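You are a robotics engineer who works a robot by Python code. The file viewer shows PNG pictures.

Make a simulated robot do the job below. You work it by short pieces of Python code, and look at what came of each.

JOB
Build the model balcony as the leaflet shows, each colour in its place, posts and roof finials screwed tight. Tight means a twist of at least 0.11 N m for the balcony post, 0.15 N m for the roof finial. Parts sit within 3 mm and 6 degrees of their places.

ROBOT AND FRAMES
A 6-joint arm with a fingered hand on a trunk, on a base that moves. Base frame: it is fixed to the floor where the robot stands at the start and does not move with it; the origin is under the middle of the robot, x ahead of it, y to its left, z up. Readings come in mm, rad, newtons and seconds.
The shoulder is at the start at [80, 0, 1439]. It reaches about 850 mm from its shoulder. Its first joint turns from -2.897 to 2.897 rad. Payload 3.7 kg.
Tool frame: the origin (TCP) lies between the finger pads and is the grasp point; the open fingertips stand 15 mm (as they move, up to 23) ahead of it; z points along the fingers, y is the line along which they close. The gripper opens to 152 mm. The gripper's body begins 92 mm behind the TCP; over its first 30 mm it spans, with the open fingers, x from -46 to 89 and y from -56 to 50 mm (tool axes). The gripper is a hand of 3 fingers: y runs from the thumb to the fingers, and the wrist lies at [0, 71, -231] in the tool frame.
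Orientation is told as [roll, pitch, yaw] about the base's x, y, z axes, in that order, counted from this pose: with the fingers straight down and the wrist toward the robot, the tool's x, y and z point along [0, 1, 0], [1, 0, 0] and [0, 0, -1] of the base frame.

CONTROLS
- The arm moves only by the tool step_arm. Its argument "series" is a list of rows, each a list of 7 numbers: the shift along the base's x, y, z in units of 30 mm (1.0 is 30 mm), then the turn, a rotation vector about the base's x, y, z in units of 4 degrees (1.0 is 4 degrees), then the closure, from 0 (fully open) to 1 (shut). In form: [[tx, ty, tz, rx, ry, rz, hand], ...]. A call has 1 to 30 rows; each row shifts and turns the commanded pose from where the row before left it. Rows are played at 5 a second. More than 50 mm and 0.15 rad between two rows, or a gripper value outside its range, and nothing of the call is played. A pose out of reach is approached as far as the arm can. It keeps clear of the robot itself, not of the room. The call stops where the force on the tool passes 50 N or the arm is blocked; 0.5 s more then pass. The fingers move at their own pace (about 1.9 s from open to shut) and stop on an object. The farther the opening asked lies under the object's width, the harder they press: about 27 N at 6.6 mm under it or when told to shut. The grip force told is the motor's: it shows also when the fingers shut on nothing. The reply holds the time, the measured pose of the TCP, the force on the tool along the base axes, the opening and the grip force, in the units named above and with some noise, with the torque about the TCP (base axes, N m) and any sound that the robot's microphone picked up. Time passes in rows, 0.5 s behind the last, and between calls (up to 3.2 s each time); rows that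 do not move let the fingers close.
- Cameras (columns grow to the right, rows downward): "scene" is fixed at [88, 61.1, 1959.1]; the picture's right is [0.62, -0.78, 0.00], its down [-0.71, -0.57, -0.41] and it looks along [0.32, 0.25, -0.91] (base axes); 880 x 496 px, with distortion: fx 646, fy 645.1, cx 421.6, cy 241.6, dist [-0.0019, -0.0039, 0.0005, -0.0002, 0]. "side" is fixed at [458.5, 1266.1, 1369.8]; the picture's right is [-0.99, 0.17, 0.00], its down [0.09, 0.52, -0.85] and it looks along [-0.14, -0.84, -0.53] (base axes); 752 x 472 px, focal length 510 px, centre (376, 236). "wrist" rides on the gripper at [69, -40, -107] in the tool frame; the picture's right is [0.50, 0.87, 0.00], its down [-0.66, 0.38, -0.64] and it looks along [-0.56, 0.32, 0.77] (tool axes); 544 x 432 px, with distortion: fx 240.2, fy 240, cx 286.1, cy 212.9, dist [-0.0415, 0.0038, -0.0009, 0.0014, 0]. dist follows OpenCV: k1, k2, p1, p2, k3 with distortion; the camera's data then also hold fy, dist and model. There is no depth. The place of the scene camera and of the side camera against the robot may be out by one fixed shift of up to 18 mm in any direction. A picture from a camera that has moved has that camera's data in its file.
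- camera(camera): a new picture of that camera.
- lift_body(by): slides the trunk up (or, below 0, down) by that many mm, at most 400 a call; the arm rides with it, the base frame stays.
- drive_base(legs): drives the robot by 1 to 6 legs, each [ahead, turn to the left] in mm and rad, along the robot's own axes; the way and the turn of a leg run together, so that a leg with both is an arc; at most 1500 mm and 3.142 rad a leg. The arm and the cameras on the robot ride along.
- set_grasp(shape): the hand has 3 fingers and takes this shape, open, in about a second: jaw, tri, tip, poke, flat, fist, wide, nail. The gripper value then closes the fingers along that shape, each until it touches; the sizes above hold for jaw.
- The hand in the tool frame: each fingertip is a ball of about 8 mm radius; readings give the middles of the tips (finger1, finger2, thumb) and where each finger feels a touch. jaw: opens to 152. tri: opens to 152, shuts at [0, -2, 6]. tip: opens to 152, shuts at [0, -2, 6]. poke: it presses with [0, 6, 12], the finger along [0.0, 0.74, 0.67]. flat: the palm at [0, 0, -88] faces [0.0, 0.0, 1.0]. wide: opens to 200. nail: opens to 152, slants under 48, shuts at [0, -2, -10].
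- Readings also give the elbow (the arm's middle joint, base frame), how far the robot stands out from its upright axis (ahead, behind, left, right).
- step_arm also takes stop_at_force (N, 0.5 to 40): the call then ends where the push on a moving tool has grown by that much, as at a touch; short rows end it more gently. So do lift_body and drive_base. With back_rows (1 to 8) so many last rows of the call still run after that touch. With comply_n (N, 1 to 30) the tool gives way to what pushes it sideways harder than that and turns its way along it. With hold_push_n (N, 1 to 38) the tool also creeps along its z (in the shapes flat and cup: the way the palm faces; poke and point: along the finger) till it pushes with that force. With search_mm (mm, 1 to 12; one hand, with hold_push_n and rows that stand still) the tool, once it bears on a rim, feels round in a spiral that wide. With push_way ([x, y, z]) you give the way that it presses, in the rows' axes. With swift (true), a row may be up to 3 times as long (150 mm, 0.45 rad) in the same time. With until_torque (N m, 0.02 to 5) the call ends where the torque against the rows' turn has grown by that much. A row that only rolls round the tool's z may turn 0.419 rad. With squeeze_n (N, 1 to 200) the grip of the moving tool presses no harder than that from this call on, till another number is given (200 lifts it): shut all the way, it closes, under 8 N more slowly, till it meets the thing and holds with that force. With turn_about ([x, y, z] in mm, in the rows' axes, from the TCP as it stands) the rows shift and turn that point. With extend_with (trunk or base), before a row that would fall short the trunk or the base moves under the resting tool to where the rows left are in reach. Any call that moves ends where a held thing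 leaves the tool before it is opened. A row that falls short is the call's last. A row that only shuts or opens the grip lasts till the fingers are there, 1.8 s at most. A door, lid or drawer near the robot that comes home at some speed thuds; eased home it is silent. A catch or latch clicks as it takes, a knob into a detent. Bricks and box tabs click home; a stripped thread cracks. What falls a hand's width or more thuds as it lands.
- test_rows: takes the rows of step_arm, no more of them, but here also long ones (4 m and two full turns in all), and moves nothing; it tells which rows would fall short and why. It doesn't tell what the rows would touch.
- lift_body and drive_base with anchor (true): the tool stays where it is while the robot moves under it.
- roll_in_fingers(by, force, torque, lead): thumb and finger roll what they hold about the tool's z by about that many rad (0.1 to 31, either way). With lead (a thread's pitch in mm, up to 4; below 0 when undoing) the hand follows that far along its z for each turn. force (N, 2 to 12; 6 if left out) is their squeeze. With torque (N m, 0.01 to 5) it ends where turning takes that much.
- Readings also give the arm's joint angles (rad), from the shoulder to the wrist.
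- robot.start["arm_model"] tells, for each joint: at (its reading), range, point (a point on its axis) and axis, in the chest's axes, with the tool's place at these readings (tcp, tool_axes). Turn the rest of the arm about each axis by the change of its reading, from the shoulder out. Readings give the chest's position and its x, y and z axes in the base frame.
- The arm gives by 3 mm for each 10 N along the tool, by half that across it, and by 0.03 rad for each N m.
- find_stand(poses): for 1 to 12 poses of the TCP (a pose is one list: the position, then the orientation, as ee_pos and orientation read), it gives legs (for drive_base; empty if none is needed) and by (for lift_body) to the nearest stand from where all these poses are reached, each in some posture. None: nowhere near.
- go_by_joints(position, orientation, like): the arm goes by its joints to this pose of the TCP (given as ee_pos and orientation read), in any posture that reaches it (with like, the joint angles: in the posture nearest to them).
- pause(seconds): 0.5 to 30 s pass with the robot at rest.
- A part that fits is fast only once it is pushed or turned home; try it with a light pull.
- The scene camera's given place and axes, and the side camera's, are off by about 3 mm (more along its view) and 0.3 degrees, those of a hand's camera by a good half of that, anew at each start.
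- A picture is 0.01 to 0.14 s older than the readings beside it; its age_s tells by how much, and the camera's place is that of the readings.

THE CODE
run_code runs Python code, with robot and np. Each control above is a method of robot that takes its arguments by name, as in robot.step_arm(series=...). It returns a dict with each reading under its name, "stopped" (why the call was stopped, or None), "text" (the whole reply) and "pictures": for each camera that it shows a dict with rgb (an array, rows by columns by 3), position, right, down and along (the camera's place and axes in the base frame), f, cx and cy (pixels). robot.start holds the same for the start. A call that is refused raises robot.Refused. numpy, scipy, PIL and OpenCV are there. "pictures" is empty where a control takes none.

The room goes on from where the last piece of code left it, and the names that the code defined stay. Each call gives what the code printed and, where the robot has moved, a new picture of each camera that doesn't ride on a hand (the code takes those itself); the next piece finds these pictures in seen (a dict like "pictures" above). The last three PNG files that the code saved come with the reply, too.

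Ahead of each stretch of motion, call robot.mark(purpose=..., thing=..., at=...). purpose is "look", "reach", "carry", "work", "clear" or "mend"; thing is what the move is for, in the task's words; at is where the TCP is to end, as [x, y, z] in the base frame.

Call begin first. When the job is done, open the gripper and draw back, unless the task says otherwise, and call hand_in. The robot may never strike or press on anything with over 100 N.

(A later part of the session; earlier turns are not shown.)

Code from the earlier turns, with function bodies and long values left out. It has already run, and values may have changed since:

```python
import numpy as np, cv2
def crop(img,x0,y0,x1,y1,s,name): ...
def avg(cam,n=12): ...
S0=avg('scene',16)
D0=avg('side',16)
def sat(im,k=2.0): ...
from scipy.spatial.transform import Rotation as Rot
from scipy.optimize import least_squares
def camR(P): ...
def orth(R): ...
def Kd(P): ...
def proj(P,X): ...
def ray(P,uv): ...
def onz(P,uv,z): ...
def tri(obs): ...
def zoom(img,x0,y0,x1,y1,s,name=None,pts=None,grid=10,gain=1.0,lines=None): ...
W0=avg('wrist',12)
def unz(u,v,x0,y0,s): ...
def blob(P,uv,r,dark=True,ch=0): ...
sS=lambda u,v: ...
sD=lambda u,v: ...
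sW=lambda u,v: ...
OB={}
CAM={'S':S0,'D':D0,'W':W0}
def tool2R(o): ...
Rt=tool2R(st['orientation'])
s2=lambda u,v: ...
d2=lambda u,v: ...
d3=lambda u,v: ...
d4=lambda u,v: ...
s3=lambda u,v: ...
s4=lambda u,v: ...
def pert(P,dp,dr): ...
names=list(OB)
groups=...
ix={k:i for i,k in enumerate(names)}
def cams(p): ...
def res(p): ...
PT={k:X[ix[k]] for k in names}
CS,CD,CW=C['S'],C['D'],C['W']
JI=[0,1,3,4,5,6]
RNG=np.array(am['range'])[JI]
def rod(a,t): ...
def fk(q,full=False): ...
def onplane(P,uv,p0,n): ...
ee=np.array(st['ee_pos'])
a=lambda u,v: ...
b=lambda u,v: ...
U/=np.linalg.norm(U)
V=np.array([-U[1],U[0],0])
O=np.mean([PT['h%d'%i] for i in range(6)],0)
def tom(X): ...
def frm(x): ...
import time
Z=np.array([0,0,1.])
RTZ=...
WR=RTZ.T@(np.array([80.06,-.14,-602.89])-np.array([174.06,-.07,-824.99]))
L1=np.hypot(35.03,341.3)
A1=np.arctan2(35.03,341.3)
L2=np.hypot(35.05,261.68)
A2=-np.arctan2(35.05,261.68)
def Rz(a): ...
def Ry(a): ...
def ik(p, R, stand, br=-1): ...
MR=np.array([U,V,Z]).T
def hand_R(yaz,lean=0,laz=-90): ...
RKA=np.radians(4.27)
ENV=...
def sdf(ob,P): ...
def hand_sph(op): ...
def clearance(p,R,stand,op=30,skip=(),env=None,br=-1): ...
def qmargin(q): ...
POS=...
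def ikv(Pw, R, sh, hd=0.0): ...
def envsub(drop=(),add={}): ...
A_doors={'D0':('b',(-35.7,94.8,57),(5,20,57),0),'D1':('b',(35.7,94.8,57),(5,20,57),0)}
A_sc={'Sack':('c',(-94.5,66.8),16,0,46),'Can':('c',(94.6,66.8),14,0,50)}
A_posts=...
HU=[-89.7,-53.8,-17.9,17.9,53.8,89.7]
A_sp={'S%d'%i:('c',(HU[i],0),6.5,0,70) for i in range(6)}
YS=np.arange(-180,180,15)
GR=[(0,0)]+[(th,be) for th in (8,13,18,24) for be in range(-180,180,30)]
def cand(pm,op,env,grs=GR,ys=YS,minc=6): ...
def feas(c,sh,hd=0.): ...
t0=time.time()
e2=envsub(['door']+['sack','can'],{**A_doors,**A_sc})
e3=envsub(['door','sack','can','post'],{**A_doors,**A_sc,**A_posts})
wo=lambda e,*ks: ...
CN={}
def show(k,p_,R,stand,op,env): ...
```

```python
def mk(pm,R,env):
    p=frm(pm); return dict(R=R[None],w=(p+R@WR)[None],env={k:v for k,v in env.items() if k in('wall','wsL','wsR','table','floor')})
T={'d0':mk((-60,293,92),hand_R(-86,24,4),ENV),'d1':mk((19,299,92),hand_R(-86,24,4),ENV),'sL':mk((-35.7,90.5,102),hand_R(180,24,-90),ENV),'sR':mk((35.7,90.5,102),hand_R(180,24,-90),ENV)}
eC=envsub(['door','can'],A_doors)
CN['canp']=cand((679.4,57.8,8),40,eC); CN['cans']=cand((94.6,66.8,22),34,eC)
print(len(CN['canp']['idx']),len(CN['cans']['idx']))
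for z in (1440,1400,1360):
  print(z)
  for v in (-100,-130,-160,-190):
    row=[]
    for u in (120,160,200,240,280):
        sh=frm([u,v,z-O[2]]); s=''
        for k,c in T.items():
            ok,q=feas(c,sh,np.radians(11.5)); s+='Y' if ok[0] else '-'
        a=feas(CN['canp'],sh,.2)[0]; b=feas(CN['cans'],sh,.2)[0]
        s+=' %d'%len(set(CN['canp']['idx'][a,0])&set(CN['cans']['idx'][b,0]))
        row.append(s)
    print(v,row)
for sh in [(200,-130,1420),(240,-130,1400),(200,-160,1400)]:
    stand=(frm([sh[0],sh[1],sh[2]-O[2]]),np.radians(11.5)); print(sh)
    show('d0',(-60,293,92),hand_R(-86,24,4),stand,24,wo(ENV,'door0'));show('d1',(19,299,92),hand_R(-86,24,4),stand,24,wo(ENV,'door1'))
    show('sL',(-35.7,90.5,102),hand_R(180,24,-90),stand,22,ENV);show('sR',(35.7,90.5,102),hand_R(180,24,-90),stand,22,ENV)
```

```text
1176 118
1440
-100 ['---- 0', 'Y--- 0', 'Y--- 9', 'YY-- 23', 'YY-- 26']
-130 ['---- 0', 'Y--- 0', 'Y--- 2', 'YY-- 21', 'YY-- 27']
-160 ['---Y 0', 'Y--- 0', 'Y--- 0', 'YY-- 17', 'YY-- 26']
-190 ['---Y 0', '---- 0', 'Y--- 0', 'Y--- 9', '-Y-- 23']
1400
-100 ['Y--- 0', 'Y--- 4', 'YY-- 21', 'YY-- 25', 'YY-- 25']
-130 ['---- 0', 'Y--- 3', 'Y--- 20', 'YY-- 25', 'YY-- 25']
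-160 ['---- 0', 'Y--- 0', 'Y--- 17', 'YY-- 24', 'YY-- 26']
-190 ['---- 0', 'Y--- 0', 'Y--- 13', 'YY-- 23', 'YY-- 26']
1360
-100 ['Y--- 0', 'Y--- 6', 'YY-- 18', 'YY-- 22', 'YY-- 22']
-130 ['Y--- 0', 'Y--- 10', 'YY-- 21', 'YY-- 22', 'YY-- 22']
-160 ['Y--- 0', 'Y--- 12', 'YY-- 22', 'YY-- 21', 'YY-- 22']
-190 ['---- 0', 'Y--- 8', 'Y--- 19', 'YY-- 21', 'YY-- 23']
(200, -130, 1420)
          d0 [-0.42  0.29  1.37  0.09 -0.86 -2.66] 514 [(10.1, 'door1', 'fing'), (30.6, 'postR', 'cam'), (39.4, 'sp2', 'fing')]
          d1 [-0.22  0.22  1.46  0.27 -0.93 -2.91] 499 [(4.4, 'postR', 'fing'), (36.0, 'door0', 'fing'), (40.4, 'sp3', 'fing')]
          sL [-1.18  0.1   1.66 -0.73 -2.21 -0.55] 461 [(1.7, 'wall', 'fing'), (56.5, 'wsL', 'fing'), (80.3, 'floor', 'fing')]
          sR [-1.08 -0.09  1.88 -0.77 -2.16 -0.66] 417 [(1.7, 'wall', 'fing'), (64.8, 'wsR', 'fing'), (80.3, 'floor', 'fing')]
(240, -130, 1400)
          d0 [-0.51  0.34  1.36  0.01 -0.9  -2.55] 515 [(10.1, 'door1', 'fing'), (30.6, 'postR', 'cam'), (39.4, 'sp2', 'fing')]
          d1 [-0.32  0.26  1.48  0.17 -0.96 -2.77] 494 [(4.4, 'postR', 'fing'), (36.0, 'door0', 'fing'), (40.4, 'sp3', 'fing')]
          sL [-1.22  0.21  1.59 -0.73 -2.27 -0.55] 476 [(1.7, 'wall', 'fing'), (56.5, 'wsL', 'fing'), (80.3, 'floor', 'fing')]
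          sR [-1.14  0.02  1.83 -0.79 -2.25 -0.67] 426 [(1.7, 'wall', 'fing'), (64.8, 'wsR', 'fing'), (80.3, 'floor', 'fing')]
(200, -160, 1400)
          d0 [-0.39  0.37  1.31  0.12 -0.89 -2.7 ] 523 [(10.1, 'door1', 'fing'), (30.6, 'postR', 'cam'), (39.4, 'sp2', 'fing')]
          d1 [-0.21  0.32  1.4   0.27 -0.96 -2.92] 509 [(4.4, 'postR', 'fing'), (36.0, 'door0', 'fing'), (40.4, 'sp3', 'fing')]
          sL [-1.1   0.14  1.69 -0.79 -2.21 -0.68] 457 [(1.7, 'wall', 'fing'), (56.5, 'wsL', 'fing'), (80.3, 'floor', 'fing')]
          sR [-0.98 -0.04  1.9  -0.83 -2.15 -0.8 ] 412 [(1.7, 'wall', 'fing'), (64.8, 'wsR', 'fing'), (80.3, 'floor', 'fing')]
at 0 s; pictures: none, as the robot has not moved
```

```python
def marg(q,D): return np.minimum.reduce([(600-D)/150,2.566-q[:,2],2.86-np.abs(q[:,3]),q[:,4]+2.007,-.15-q[:,4],3.0-np.abs(q[:,5]),q[:,1]+.6])
def door_opt(du,dv,la,yaz,su,lean,sh):
    rot=-94 if la==4 else 86; ts=np.linspace(0,1,9)
    P=[np.array([du,dv,92])]+[np.array([du,dv,92])*(1-t)+np.array([su,90.5,102])*t+[0,0,60*(1-t)**0+130*np.sin(np.pi*min(1,t*.9+.1))**.5] for t in ts]+[np.array([su,90.5,102])]
    Rs=[hand_R(yaz,lean,la)]+[hand_R(yaz+rot*t,lean,la+rot*t) for t in ts]+[hand_R(yaz+rot,lean,la+rot)]
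    Rs=np.array(Rs); q,el,D=ikv(frm(P)+Rs@WR,Rs,sh,.2)
    m=marg(q,D)
    if np.abs(np.diff(q[:,5])).max()>2.5: return -9,-9,q
    return min(m[0],m[-1]),m.min(),q
for shm in [(0,-190,1440),(0,-170,1470),(50,-180,1440),(100,-170,1440),(150,-150,1440),(200,-150,1440),(240,-130,1440),(240,-160,1440)]:
    sh=frm([shm[0],shm[1],shm[2]-O[2]]); print(shm)
    for d,du,dv in (('d0',-64,293),('d1',15,299)):
        L=[]
        for la in (4,184):
            for yaz in (-86,-26,34,94,154,-146):
                for su in (-35.7,35.7):
                    a,b,q=door_opt(du,dv,la,yaz,su,25,sh)
                    if a>0: L.append((round(float(a),2),round(float(b),2),la,yaz,su))
        print('   ',d,sorted(L)[::-1])
```

```text
(0, -190, 1440)
    d0 [(0.04, -0.37, 184, -26, -35.7), (0.04, -0.4, 4, -146, 35.7)]
    d1 [(0.04, -0.37, 4, -146, 35.7), (0.04, -0.4, 184, -26, -35.7)]
(0, -170, 1470)
    d0 [(0.15, -0.28, 184, -26, -35.7), (0.15, -0.3, 4, -146, 35.7), (0.05, -0.36, 184, -26, 35.7), (0.05, -0.38, 4, -146, -35.7)]
    d1 [(0.15, -0.28, 4, -146, 35.7), (0.15, -0.3, 184, -26, -35.7), (0.05, -0.36, 4, -146, -35.7), (0.05, -0.37, 184, -26, 35.7)]
(50, -180, 1440)
    d0 [(0.12, -0.31, 184, -26, -35.7), (0.01, -0.4, 184, -26, 35.7)]
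    d1 [(0.12, -0.34, 184, -26, -35.7), (0.01, -0.41, 184, -26, 35.7)]
(100, -170, 1440)
    d0 [(0.18, -0.25, 184, -26, -35.7), (0.09, -0.32, 184, -26, 35.7)]
    d1 [(0.19, -0.28, 184, -26, -35.7), (0.09, -0.35, 184, -26, 35.7)]
(150, -150, 1440)
    d0 [(0.14, -0.19, 184, -26, -35.7), (0.14, -0.26, 184, -26, 35.7), (0.03, -0.13, 4, -86, 35.7)]
    d1 [(0.27, -0.22, 184, -26, -35.7), (0.18, -0.29, 184, -26, 35.7), (0.04, -0.69, 4, 154, -35.7), (0.04, -0.74, 4, 154, 35.7)]
(200, -150, 1440)
    d0 []
    d1 [(0.19, -0.15, 184, -26, -35.7), (0.19, -0.22, 184, -26, 35.7)]
(240, -130, 1440)
    d0 []
    d1 [(0.17, -0.1, 184, -26, -35.7), (0.17, -0.17, 184, -26, 35.7), (0.0, -0.61, 4, 154, -35.7), (0.0, -0.65, 4, 154, 35.7)]
(240, -160, 1440)
    d0 []
    d1 [(0.04, -0.08, 184, -26, -35.7), (0.04, -0.16, 184, -26, 35.7)]
at 0 s; pictures: none, as the robot has not moved
```

```python
for uv in [(527,243),(600,301),(432,153),(750,425)]: print('aisle wall',tom(onz(CD,uv,0)))
print('column pts',onplane(CD,b(486*4-1600,296),[0,120,0],[0,1,0]),onplane(CD,b(630,275),[0,120,0],[0,1,0]),onplane(CD,b(450,1290),[0,120,0],[0,1,0]))
def sim_legs(legs,p0):
    x,y,h=p0; out=[(x,y,h)]
    for d,t in legs:
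        for i in range(20):
            h+=t/40; x+=d/20*np.cos(h); y+=d/20*np.sin(h); h+=t/40; out.append((x,y,h))
    return np.array(out)
def edge_v(u): return -112.77+(u+419.2)*(-14.7/984.7)
def col_clear(path):
    m=1e9
    for x,y,h in path:
        c=np.array([[-58,130,0],[-58,-130,0],[-215,130,0],[-215,-130,0]])@Rz(h).T+[x,y,0]; c=tom(c); m=min(m,(edge_v(c[:,0])-c[:,1]).min())
    return m
def goal(u,v,hd):  # shoulder at model u,v ; hd = degrees left of V
    h=np.radians(11.476+hd); s=frm([u,v,0]); return np.array([s[0]-80*np.cos(h),s[1]-80*np.sin(h),h])
g=goal(145,-145,-30)
def mklegs(x): return [[70,x[0]],[x[1],0],[110,g[2]-x[0]]]
s=least_squares(lambda x:sim_legs(mklegs(x),(0,0,0))[-1,:2]-g[:2],[1.2,200]); legs=mklegs(s.x); path=sim_legs(legs,(0,0,0))
print(g,legs,col_clear(path))
hp=np.array([np.array([x,y,0])+Rz(h)@ee for x,y,h in path]); print(tom(hp)[::4])
print(robot.find_stand(poses=[list(frm([15,299,92]))+list(Rot.from_matrix(hand_R(-26,24,184)@tool2R([0,0,0]).T).as_euler('xyz'))])['text'])
```

```text
aisle wall [  906.66 -1161.48  -786.46]
aisle wall [  424.17 -1182.28  -786.46]
aisle wall [ 2076.43 -1223.94  -786.46]
aisle wall [ -232.39 -1193.1   -786.46]
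Traceback (most recent call last):
  File "code16", line 3, in <module>
    print('column pts',onplane(CD,b(486*4-1600,296),[0,120,0],[0,1,0]),onplane(CD,b(630,275),[0,120,0],[0,1,0]),onplane(CD,b(450,1290),[0,120,0],[0,1,0]))
                                  ~^^^^^^^^^^^^^^^^
TypeError: 'numpy.float64' object is not callable
at 0 s; pictures: none, as the robot has not moved
```

```python
bb=lambda u,v:unz(u,v,400,0,4)
print('column pts',onplane(CD,bb(630,275),[0,120,0],[0,1,0]),onplane(CD,bb(450,1290),[0,120,0],[0,1,0]),onplane(CD,bb(395,500),[-58,120,0],[1,0,0]),onplane(CD,bb(280,700),[-58,120,0],[1,0,0]))
def sim_legs(legs,p0):
    x,y,h=p0; out=[(x,y,h)]
    for d,t in legs:
        for i in range(20):
            h+=t/40; x+=d/20*np.cos(h); y+=d/20*np.sin(h); h+=t/40; out.append((x,y,h))
    return np.array(out)
def edge_v(u): return -112.77+(u+419.2)*(-14.7/984.7)
def col_clear(path):
    m=1e9
    for x,y,h in path:
        c=np.array([[-58,135,0],[-58,-135,0],[-215,135,0],[-215,-135,0]])@Rz(h).T+[x,y,0]; c=tom(c); m=min(m,(edge_v(c[:,0])-c[:,1]).min())
    return m
def goal(u,v,hd):  # shoulder at model u,v ; hd = degrees left of V
    h=np.radians(11.476+hd); s=frm([u,v,0]); return np.array([s[0]-80*np.cos(h),s[1]-80*np.sin(h),h])
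def R2o(R): return Rot.from_matrix(R@tool2R([0,0,0]).T).as_euler('xyz')
g=goal(145,-145,-30)
def mklegs(x): return [[70,x[0]],[x[1],0],[110,g[2]-x[0]]]
s=least_squares(lambda x:sim_legs(mklegs(x),(0,0,0))[-1,:2]-g[:2],[1.2,200]); legs=mklegs(s.x); path=sim_legs(legs,(0,0,0))
print(g,legs,col_clear(path))
hp=np.array([np.array([x,y,0])+Rz(h)@ee for x,y,h in path]); print(tom(hp)[::4])
print(robot.find_stand(poses=[list(frm([15,299,92]))+list(R2o(hand_R(-26,24,184)))])['text'])
# emulate the planned poses from the present stand to test the robot's own limits
def emu(pm,R,g,dz=0):
    p=Rz(-g[2])@(frm(pm)-[g[0],g[1],0])+[0,0,-dz]; return list(p)+list(R2o(Rz(-g[2])@R))
for nm,pm,R in [('d1',(11,299,92),hand_R(-26,24,184)),('d0',(-68,293,92),hand_R(-26,24,184)),('d0b',(-60,293,92),hand_R(-86,24,4)),('sL',(-35.7,90,102),hand_R(60,24,-90)),('sR',(35.7,90,102),hand_R(60,24,-90)),('sRb',(35.7,90,102),hand_R(180,24,-90))]:
    print(nm,robot.find_stand(poses=[emu(pm,R,g)])['text'].replace('\n',' '))
```

```text
column pts [-167.27  120.   1051.34] [-173.09  120.    255.61] [-58.    75.31 903.68] [-58.   -90.06 685.5 ]
[155.31 298.08  -0.32] [[70, np.float64(1.4454677240661724)], [np.float64(206.10072613599482), 0], [110, np.float64(-1.768772514705602)]] 72.40874149319914
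[[ -78.87 -197.57  228.74]
 [-124.69 -320.    228.74]
 [-133.7  -450.41  228.74]
 [-105.16 -577.97  228.74]
 [ -41.43 -692.1   228.74]
 [  52.18 -783.33  228.74]
 [  13.13 -770.15  228.74]
 [ -25.93 -756.96  228.74]
 [ -64.98 -743.78  228.74]
 [-104.03 -730.59  228.74]
 [-143.09 -717.4   228.74]
 [-287.91 -583.57  228.74]
 [-377.4  -407.85  228.74]
 [-400.47 -212.02  228.74]
 [-354.27  -20.31  228.74]
 [-244.53  143.52  228.74]]
legs: [[0.0, 0.785], [318.2, 0.0], [0.0, -0.785]]
by: -100.0
d1 legs: [] by: -200.0
d0 legs: [] by: -200.0
d0b legs: [] by: -100.0
sL legs: [] by: 0.0
sR legs: [] by: 0.0
sRb legs: [] by: 0.0
at 0 s; pictures: scene, side
```

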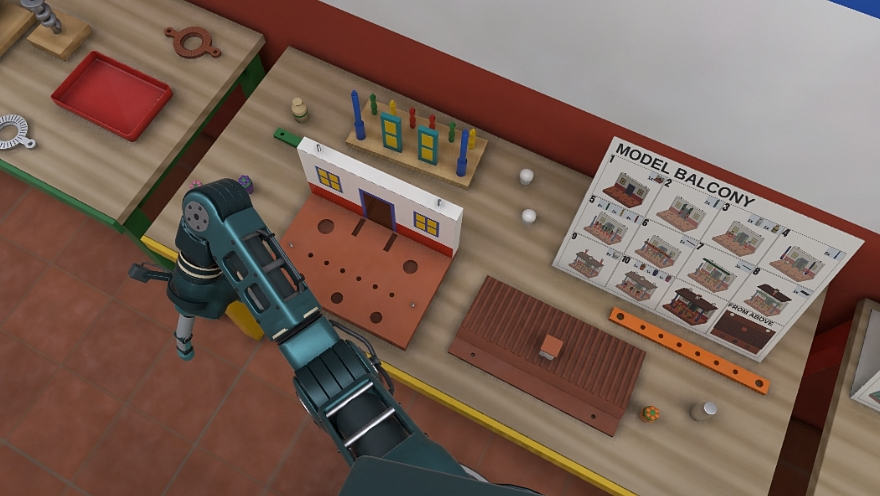

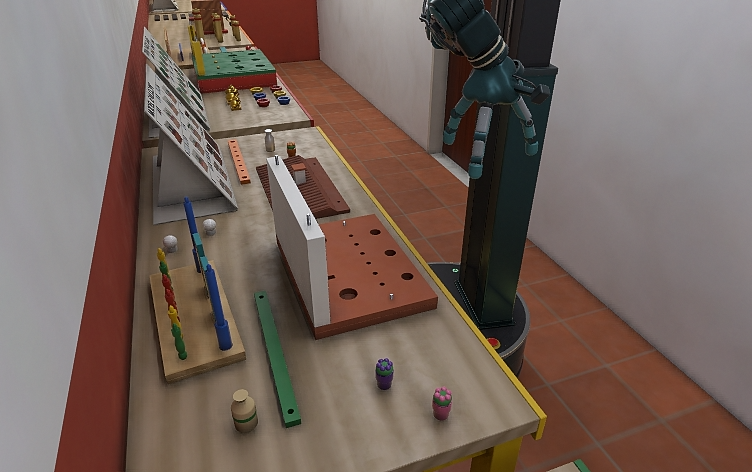

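```python
def row_to(p0,R0,p1,R1,c): return list((p1-p0)/30)+list(np.degrees(Rot.from_matrix(R1@R0.T).as_rotvec())/4)+[c]
st0=(np.array([80,0,1438.2]),0.)
q0=ik(ee,Rt,st0)[0]
for nm,pm,R in [('d1',(11,299,92),hand_R(-26,24,184)),('d0',(-68,293,92),hand_R(-26,24,184)),('sL',(-35.7,90,102),hand_R(60,24,-90)),('sR',(35.7,90,102),hand_R(60,24,-90))]:
    e=emu(pm,R,g); p1=np.array(e[:3]); R1=tool2R(e[3:]); q1,el,w,D=ik(p1,R1,st0); print(nm,q1,D)
    rows=[];pp,RR=ee,Rt
    for t in np.linspace(0,1,9)[1:]:
        a_,b_=fk(q0+(q1-q0)*t); a_=a_+[0,0,1438.2]; rows.append(row_to(pp,RR,a_,b_,0)); pp,RR=a_,b_
    print(robot.test_rows(series=rows)['text'])
```

```text
d1 [-0.92  0.44  1.15  0.09 -1.21  2.33] 546.4469522575123
every row is in reach
fingertips at the last pose, as now bent (base frame): [[471.0, 303.0, 903.0], [329.0, 287.0, 873.0], [397.0, 413.0, 844.0]]
d0 [-1.08  0.57  0.93  0.03 -1.11  2.5 ] 571.6234524552478
every row is in reach
fingertips at the last pose, as now bent (base frame): [[427.0, 368.0, 903.0], [285.0, 352.0, 873.0], [352.0, 478.0, 843.0]]
sL [-1.16 -0.15  1.97  0.39 -1.76  1.17] 398.3739130613746
every row is in reach
fingertips at the last pose, as now bent (base frame): [[232.0, 343.0, 913.0], [238.0, 201.0, 883.0], [117.0, 277.0, 853.0]]
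sR [-0.88 -0.26  2.05  0.4  -1.85  0.91] 378.22788747061355
every row is in reach
fingertips at the last pose, as now bent (base frame): [[268.0, 281.0, 913.0], [273.0, 139.0, 883.0], [153.0, 215.0, 853.0]]
at 0 s; pictures: scene, side
```

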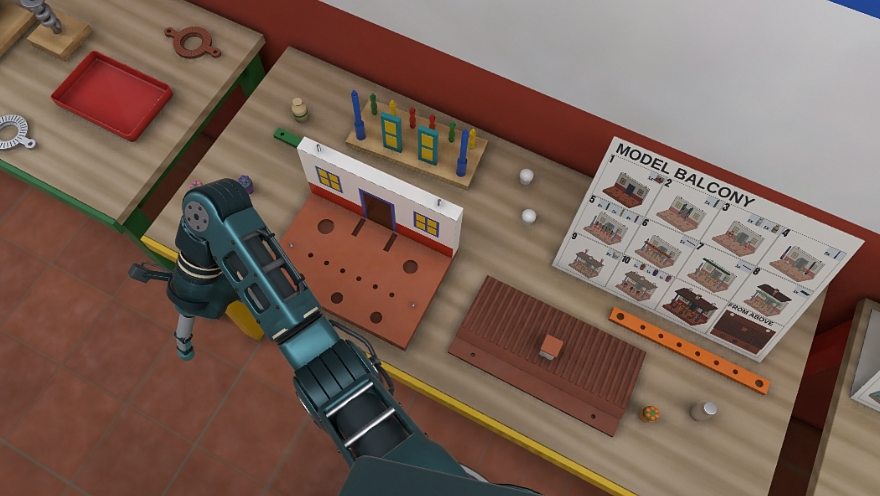

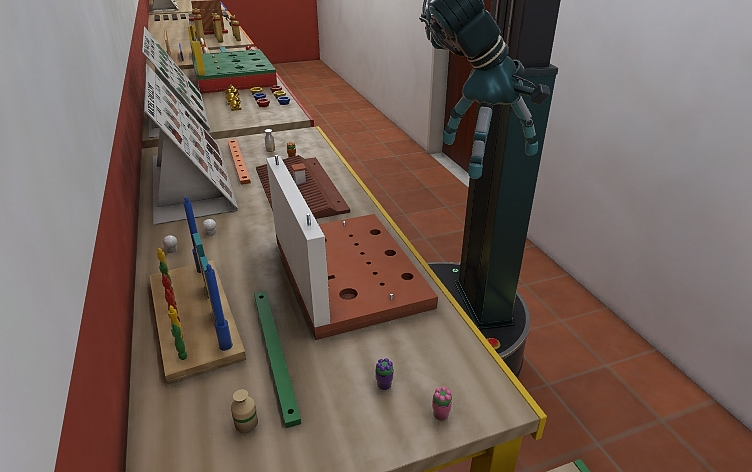

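```python
LOG=[]
def rep(r,full=False):
    global last; last=r; LOG.append({k:v for k,v in r.items() if k!='pictures'})
    if full: print(r['text']); return r
    print('t',r['time_s'],'m',tom(r['ee_pos']),'F',r['force'],'T',r['ft_torque'],'w',r['gripper_width'],'g',r['grasp_force'],'stop',r['stopped'])
    known=('time_s','ee_pos','orientation','force','ft_torque','gripper_width','grasp_force','shape','fingertips','joint angles','elbow','trunk travel','robot x','stands out','chest ')
    ex=[l for l in r['text'].split('\n') if not l.startswith(known)]
    if ex: print('   ',ex)
    return r
hend=np.array([g[0],g[1],0])+Rz(g[2])@ee
robot.mark(purpose='reach',thing='door leaf',at=[float(x) for x in hend])
rep(robot.set_grasp(shape='tip'),True)
rep(robot.drive_base(legs=[[float(a),float(b)] for a,b in legs]),True)
print(g,hend)
```

```text
time_s: 0.9
ee_pos: [135.1, 481.6, 1015.2]
orientation: [0.0, 0.0, -0.001]
force: [0.3, -0.8, 0.4]
ft_torque: [-0.04, -0.01, -0.01]
gripper_width: 152.2
grasp_force: 0.1
shape: tip
fingertips: [[73.1, 41.6, 5.2], [-73.4, 41.8, 6.2], [-0.1, -83.6, 6.0]]
joint angles: [-1.314, 0.663, 0.0, 1.248, 0.749, -1.993, 1.604]
elbow: [141.4, 231.6, 1191.8]
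trunk travel left (down, up): [-799.0, 41.0]
robot x, y, heading: [-1.7, 1.1, -0.001]
stands out: [268.0, 268.0, 576.0, 304.0]
chest position: [-0.2, -0.1, 1438.2]
chest axes: [[1.0, 0.0, 0.0], [0.0, 1.0, -0.0002], [0.0, 0.0002, 1.0]]
time_s: 10.2
ee_pos: [418.7, 717.6, 1015.0]
orientation: [-0.001, -0.001, -0.298]
force: [0.0, -0.3, 0.3]
ft_torque: [0.01, -0.03, 0.0]
gripper_width: 152.2
grasp_force: 0.0
shape: tip
fingertips: [[73.1, 41.6, 5.2], [-73.4, 41.8, 6.2], [-0.1, -83.6, 6.0]]
joint angles: [-1.314, 0.663, 0.0, 1.248, 0.75, -1.993, 1.606]
elbow: [351.6, 481.0, 1191.2]
trunk travel left (down, up): [-799.0, 41.0]
robot x, y, heading: [152.1, 300.3, -0.298]
stands out: [268.0, 268.0, 576.0, 304.0]
chest position: [149.1, 297.7, 1438.0]
chest axes: [[0.9561, -0.2932, 0.0], [0.2932, 0.9561, 0.0], [0.0, 0.0, 1.0]]
[155.31 298.08  -0.32] [ 436.41  711.81 1015.2 ]
at 10 s; pictures: scene, side
```

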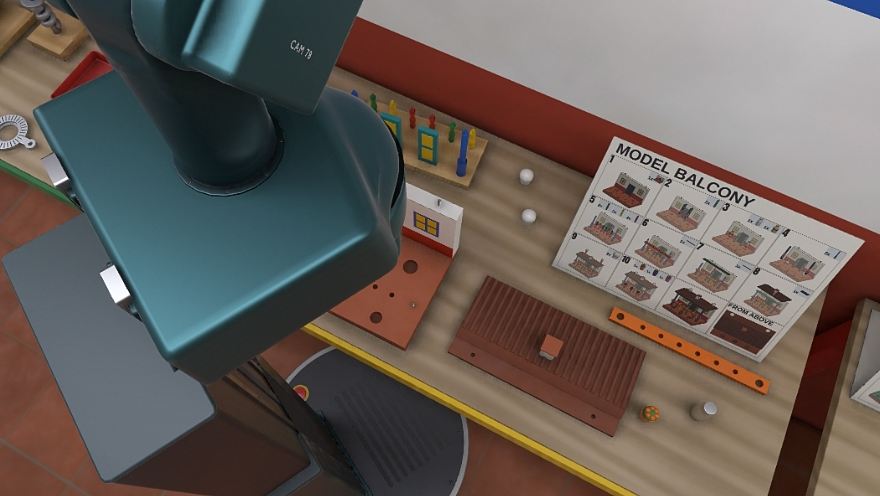

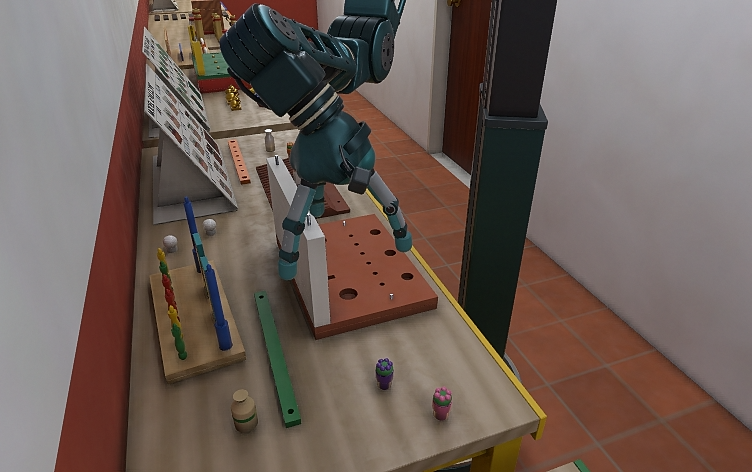

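```python
WP=[]
def wpic(n=4,tag=''):
    P=avg('wrist',n); P.pop('L'); P['tag']=tag; P['ee']=np.array(last['ee_pos']); P['ori']=np.array(last['orientation']); P['tips']=np.array(last['fingertips']); P['q']=np.array(last['joint angles'])[JI]; WP.append(P); return P
W1=wpic(8,'afterdrive')
print(W1['position'],(W1['position']-W1['ee'])@tool2R(W1['ori']),(W0['position']-ee)@Rt)
print(camR(W1)@tool2R(W1['ori']),camR(W0)@Rt)
zoom(W1['rgb'],0,0,544,432,3,'a.png',grid=20,pts=proj(W1,[PT[k] for k in names]))
D1=avg('side',6); zoom(D1['rgb'],220,40,440,300,5,'b.png',pts=proj(CD,W1['ee']+W1['tips']@tool2R(W1['ori']).T))
```

```text
[ 401.6  796.  1121.6] [  69.82  -39.26 -106.71] [  67.46  -39.67 -105.8 ]
[[ 0.5   0.87  0.  ]
 [-0.66  0.39 -0.64]
 [-0.56  0.32  0.77]] [[ 0.5   0.87 -0.  ]
 [-0.66  0.38 -0.64]
 [-0.56  0.32  0.77]]
at 10 s; pictures: a.png, b.png
```

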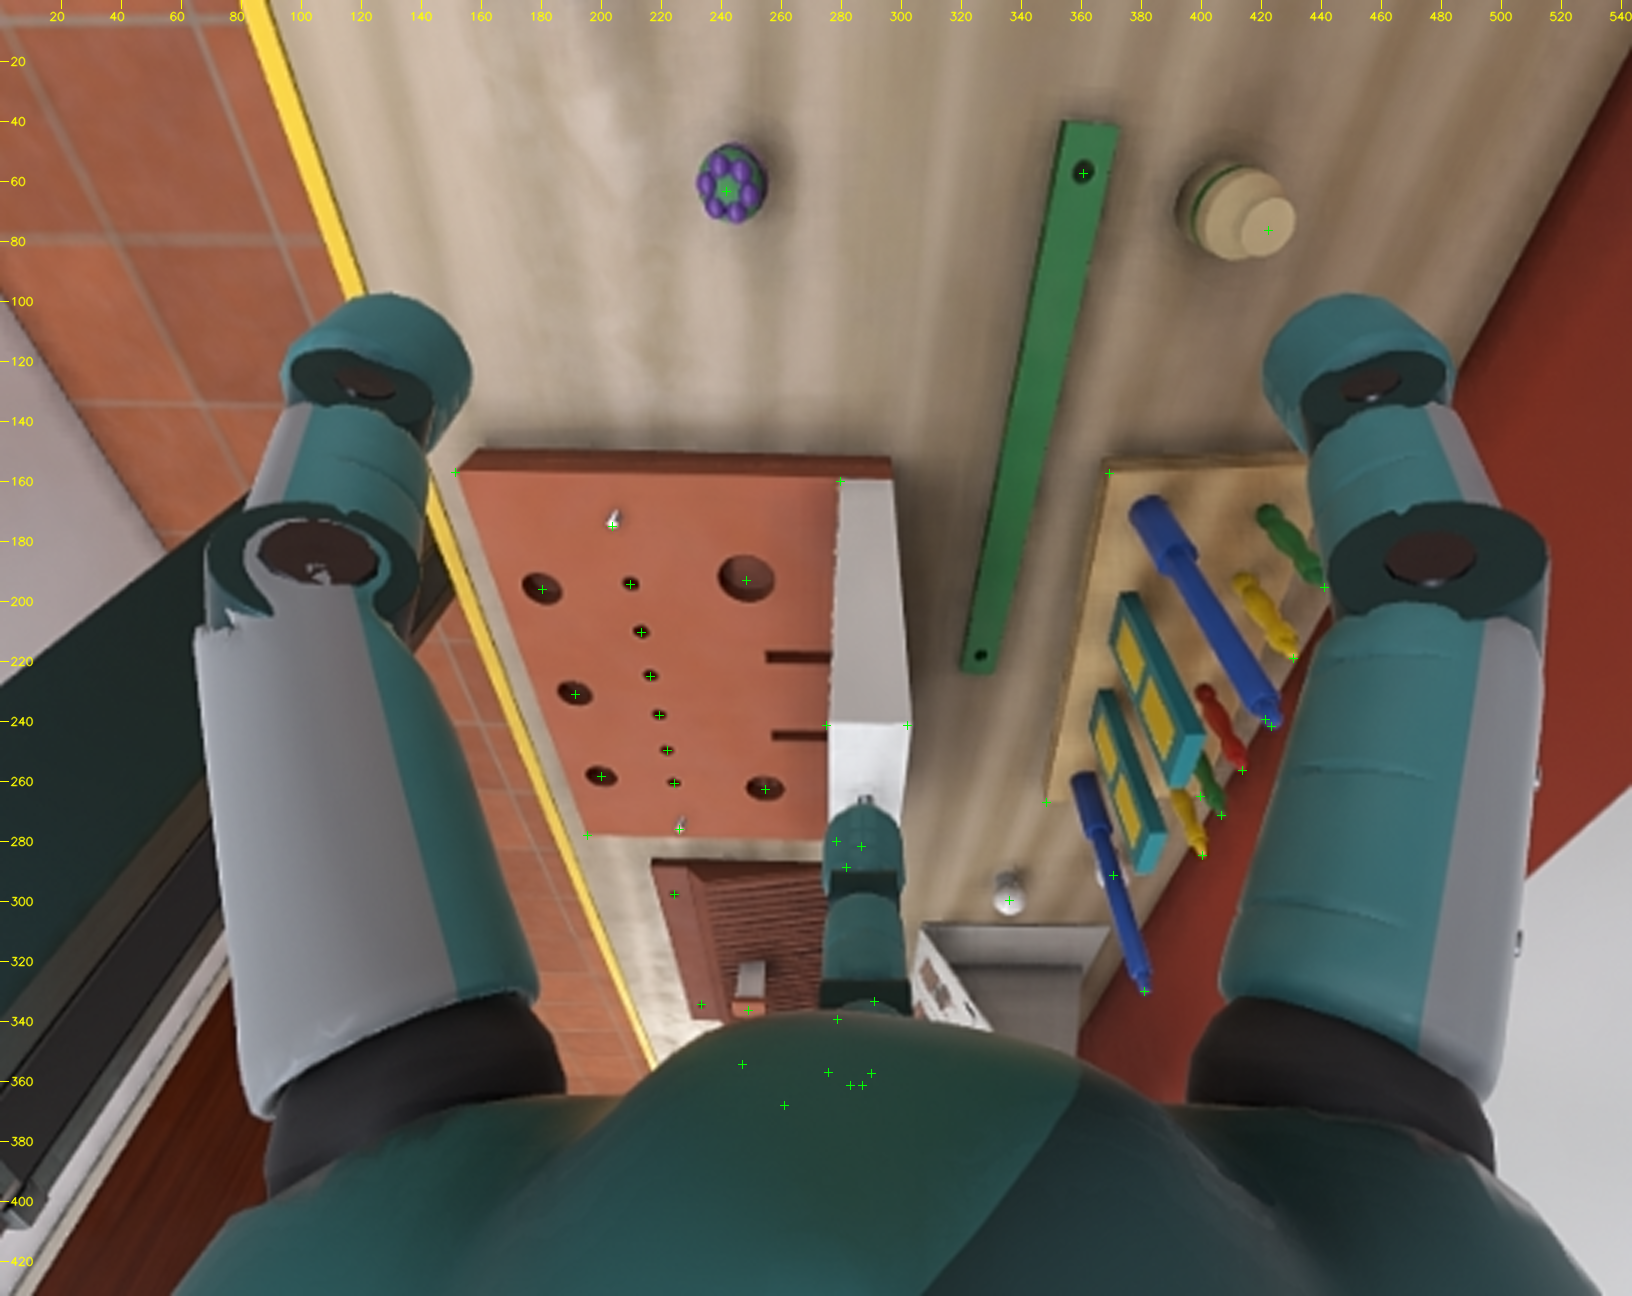

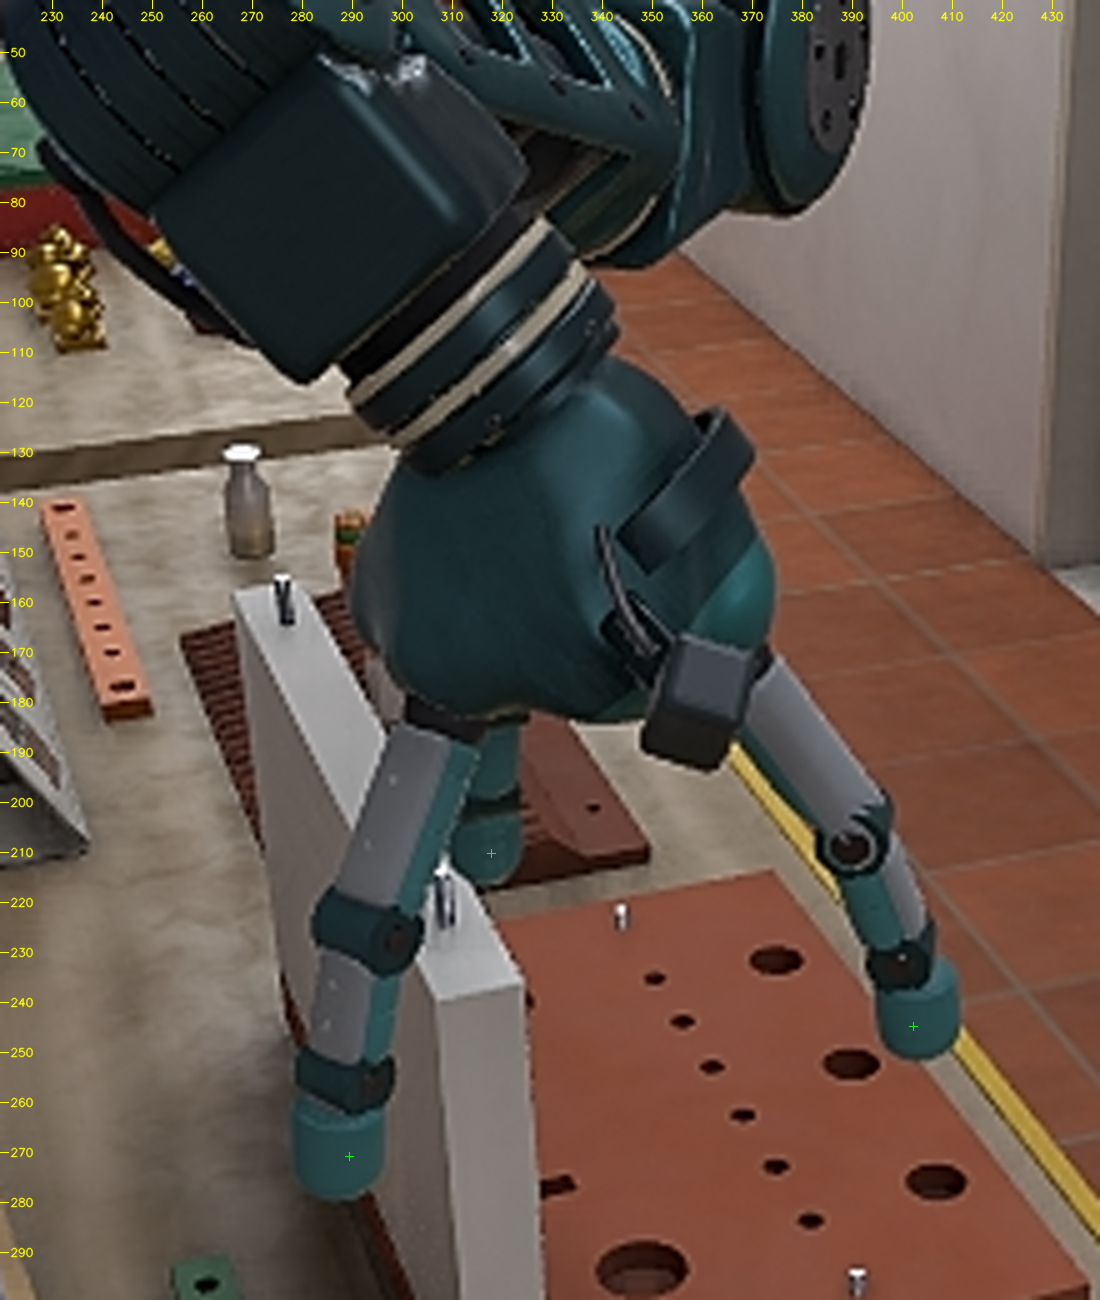

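```python
zoom(W1['rgb'],345,155,450,340,8,'a.png',gain=1.2)
zoom(W1['rgb'],165,160,305,290,9,'b.png',gain=1.2)
```

```text
at 10 s; pictures: a.png, b.png
```

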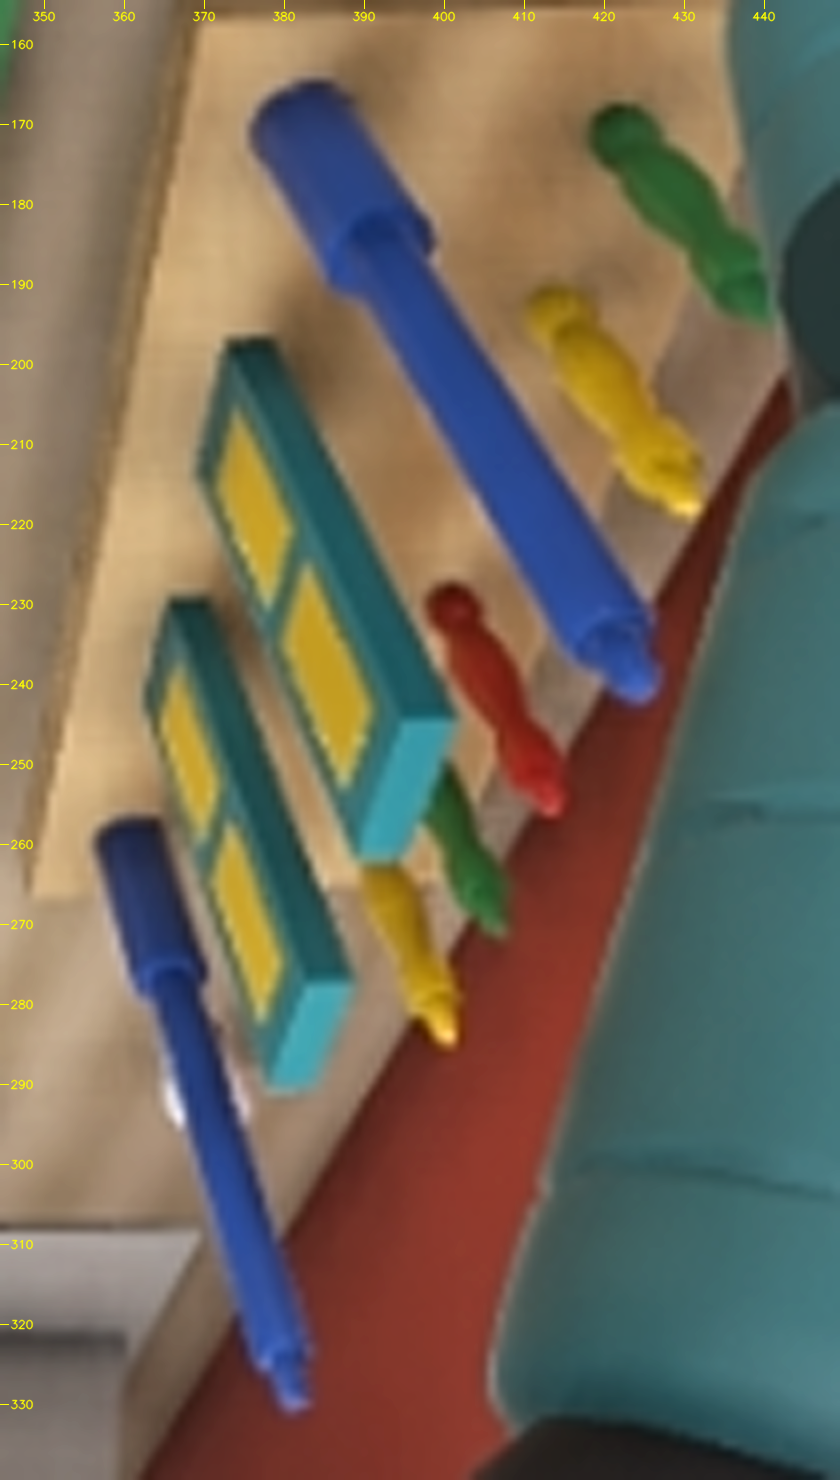

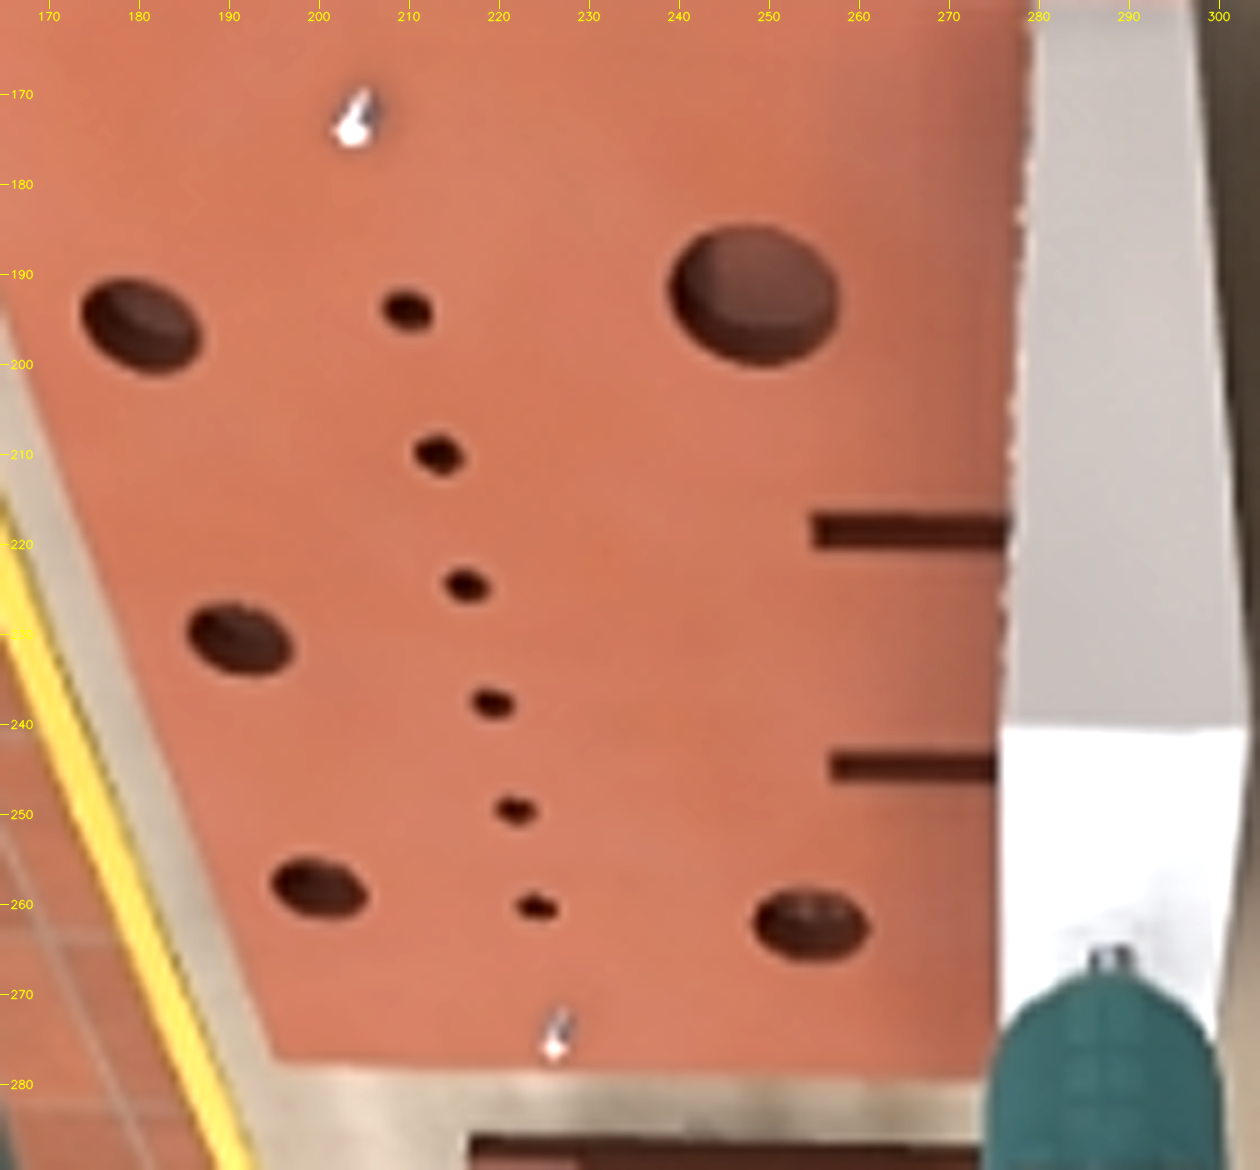

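```python
wa=lambda u,v:unz(u,v,345,155,8); wb=lambda u,v:unz(u,v,165,160,9)
CAM['W1']=W1
for k,r_ in [('h%d'%i,6) for i in range(6)]+[('p0',11),('p1',10),('p2',9)]:
    OB[k]['W1']=blob(W1,proj(W1,PT[k])[0],r_)
OB['sackh']['W1']=wb(754,296);OB['canh']['W1']=wb(811,925)
OB['wtFL']['W1']=wb(1000,725);OB['wtBL']['W1']=wb(1249,728);OB['bFR']['W1']=wb(273,1063)
OB['rkFR']['W1']=wa(31,897);OB['postL']['W1']=wa(638,683);OB['postR']['W1']=wa(295,1400)
OB['sp1']['W1']=wa(689,507);OB['sp2']['W1']=wa(553,807);OB['sp5']['W1']=wa(449,1038)
OB['beamL']['W1']=blob(W1,proj(W1,PT['beamL'])[0],6,ch=1)
OB['beamR']={'D':blob(D0,d2(607,560),4,ch=1),'W1':blob(W1,np.array([980.5,655])/3,4,ch=1)}
OB['sack']['W1']=unz(1268,226,0,0,3);OB['purple']['W1']=unz(728,189,0,0,3);OB['fin1']['W1']=unz(1009,899,0,0,3)
for nm,sp,wp in [('d0a',(318,256),(401,718)),('d0b',(333,224),(456,718)),('d0c',(461,265),(408,863)),('d0d',(448,299),(356,862)),('d1a',(581,350),(305,983)),('d1b',(596,316),(353,982)),('d1c',(726,360),(315,1091)),('d1d',(714,395),(269,1091))]:
    OB[nm]={'S':s2(*sp),'W1':wa(*wp)}
groups+= [['beamL','beamR'],['d0a','d0b','d0c','d0d','d1a','d1b','d1c','d1d']]
def wcam(P,he,dp=np.zeros(3),dr=np.zeros(3)):
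    Rc=orth(camR(P)); return pert(P,he[:3]@Rc+dp,he[3:]@Rc+dr)
def BA():
    global names,PT,HE,CS,CD,CC,ix
    names=list(OB); ix={k:i for i,k in enumerate(names)}; WK=[c for c in CAM if c[0]=='W']
    X0=np.array([PT[k] if k in PT else tri([(CAM[c],uv) for c,uv in OB[k].items()])[0] for k in names]); n0=21+6*len(WK)
    def cams(p):
        C={'S':pert(S0,p[0:3]+p[3:6],p[6:9]),'D':pert(D0,p[0:3]+p[9:12],p[12:15])}
        for j,c in enumerate(WK): C[c]=wcam(CAM[c],p[15:21],p[21+6*j:24+6*j],p[24+6*j:27+6*j])
        return C
    def res(p):
        C=cams(p);X=p[n0:].reshape(-1,3);r=[]
        for c in C:
            ks=[k for k in names if c in OB[k]]
            e=proj(C[c],X[[ix[k] for k in ks]])-np.array([OB[k][c] for k in ks])
            w=np.array([1/.12 if (k[0] in 'hp' and k[1].isdigit()) else 1/.4 for k in ks]); r+=list((e*w[:,None]).ravel())
        for g_ in groups:
            z=X[[ix[k] for k in g_],2]; r+=list((z-z.mean())/.2)
        r+=list((X[ix['wtFL'],:2]-X[ix['wbL'],:2])/.7)+list((X[ix['wtFR'],:2]-X[ix['wbR'],:2])/.7)
        r+=list(p[0:3]/9)+list(p[3:6]/3)+list(p[6:9]/.004)+list(p[9:12]/3)+list(p[12:15]/.004)+list(p[15:18]/1.3)+list(p[18:21]/.003)
        r+=list((p[21:n0].reshape(-1,6)/np.array([.6,.6,.6,.001,.001,.001])).ravel())
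        return np.array(r)
    p=least_squares(res,np.r_[np.zeros(n0),X0.ravel()],x_scale='jac',loss='soft_l1').x
    CC=cams(p);CS,CD=CC['S'],CC['D'];HE=p[15:21];X=p[n0:].reshape(-1,3);PT={k:X[ix[k]] for k in names}
    print('HE',HE*[1,1,1,1e3,1e3,1e3]); print(p[21:n0].reshape(-1,6)*[1,1,1,1e3,1e3,1e3])
BA()
hs_=np.array([PT['h%d'%i] for i in range(6)]); print(hs_.mean(0),hs_[5]-hs_[0])
for k in names: print(k,tom(PT[k]),{c:np.round(proj(CC[c],PT[k])[0]-uv,1) for c,uv in OB[k].items() if c=='W1'})
zf=hs_[:,2].mean()
print('slots',tom(onz(CC['W1'],[wb(811,512),wb(812,549),wb(829,752),wb(830,782)],zf)))
print('door feet',tom(onz(CC['W1'],[wa(226,340),wa(274,340),wa(196,476),wa(169,598),wa(208,598),wa(142,702)],zf-10)))
```

```text
HE [ 0.06  0.1  -0.09  0.24  1.12 -0.36]
[[-0.02  0.06  0.14 -0.82 -0.02  0.23]
 [ 0.01 -0.07 -0.11  0.86 -0.23 -0.12]]
[345.05 444.73 786.22] [  35.61 -175.78   -0.04]
h0 [-90.66   0.82  -0.3 ] {'W1': array([-0. , -0.1])}
h1 [-54.79   0.92  -0.25] {'W1': array([0. , 0.1])}
h2 [-18.94   0.84  -0.18] {'W1': array([ 0., -0.])}
h3 [16.97  0.86 -0.14] {'W1': array([-0., -0.])}
h4 [52.91  0.89 -0.22] {'W1': array([ 0.1, -0. ])}
h5 [88.69  0.75 -0.34] {'W1': array([0., 0.])}
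p0 [-85.61 -51.86  -0.25] {'W1': array([-0., -0.])}
p1 [ -0.99 -51.97  -0.31] {'W1': array([-0.,  0.])}
p2 [ 83.65 -52.1   -0.25] {'W1': array([-0.,  0.])}
sackh [-95.69  67.73  -0.25] {'W1': array([0. , 0.1])}
canh [93.64 67.58 -0.26] {'W1': array([-0. ,  0.2])}
wtFL [-159.55  120.36  170.14] {'W1': array([0. , 0.1])}
wtBL [-160.13  147.68  170.15] {'W1': array([-0.1, -0.1])}
wtBR [158.8  147.16 170.11] {}
wtFR [157.95 120.35 170.11] {}
bFR [157.62 -78.93  -0.24] {'W1': array([0.3, 0.1])}
bFL [-159.91  -78.7    -0.23] {}
wbL [-159.72  120.66   -0.18] {}
wbR [157.77 120.34  -0.25] {}
studL [-134.32    0.94    8.39] {}
studR [134.68   0.19   8.44] {}
wstudL [-119.23  133.36  189.77] {}
wstudR [119.06 133.54 189.76] {}
postL [-140.21  288.88  147.66] {'W1': array([-0. ,  0.3])}
postR [ 88.39 305.96 147.69] {'W1': array([-0.,  0.])}
sp0 [-142.1  353.2   58.6] {}
sp1 [-97.25 356.49  58.65] {'W1': array([0.1, 0.4])}
sp2 [-50.66 359.15  58.68] {'W1': array([  7.1, -16.2])}
sp3 [ -7.91 363.37  58.67] {}
sp4 [ 35.99 366.7   58.63] {}
sp5 [ 81.15 369.89  58.67] {'W1': array([-0.1, -0.1])}
rkFL [-162.84  261.86  -10.57] {}
rkFR [115.72 282.78 -10.63] {'W1': array([-0.1, -0. ])}
rkBR [106.   401.73 -10.67] {}
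fin0 [212.95 359.9   -7.41] {}
fin1 [254.36 276.3   -7.4 ] {'W1': array([-0., -0.])}
sack [-286.74  281.21   31.12] {'W1': array([0.2, 0.2])}
beamL [-296.41  219.86  -17.08] {'W1': array([ 0.2, -0. ])}
purple [-290.28   76.13   16.76] {'W1': array([-0.1, -0.1])}
pink [-369.37   20.85   16.78] {}
can [678.98  58.85  34.77] {}
orange [597.91  11.9   16.8 ] {}
railL [492.35 164.42 -16.48] {}
railR [761.37 159.46 -16.48] {}
roofL [274.38 -29.06 -17.95] {}
roofR [513.44 -32.76 -17.95] {}
chim [395.4   36.25  35.06] {}
roofC1 [232.56 129.4  -24.59] {}
roofC2 [559.89 123.57 -23.13] {}
beamR [-27.32 212.85 -17.08] {'W1': array([0.1, 0.1])}
d0a [-84.75 287.46 103.38] {'W1': array([-0.2,  0.2])}
d0b [-85.29 297.55 103.41] {'W1': array([0. , 0.1])}
d0c [-46.04 301.69 103.48] {'W1': array([-0. , -0.6])}
d0d [-45.   291.36 103.43] {'W1': array([-0.3, -0.1])}
d1a [ -4.8  293.36 103.39] {'W1': array([-0.3,  0.1])}
d1b [ -5.49 303.69 103.42] {'W1': array([0. , 0.1])}
d1c [ 33.56 307.3  103.47] {'W1': array([-0. , -0.4])}
d1d [ 34.87 296.86 103.42] {'W1': array([-0.4, -0.1])}
slots [[-41.93  75.45  -0.24]
 [-31.7   75.08  -0.24]
 [ 30.28  75.41  -0.24]
 [ 40.4   75.11  -0.24]]
door feet [[-85.31 287.16 -10.24]
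 [-85.64 297.96 -10.24]
 [-45.56 290.4  -10.24]
 [ -5.63 293.68 -10.24]
 [ -5.9  303.49 -10.24]
 [ 32.22 295.78 -10.24]]
at 10 s; pictures: none, as the robot has not moved
```

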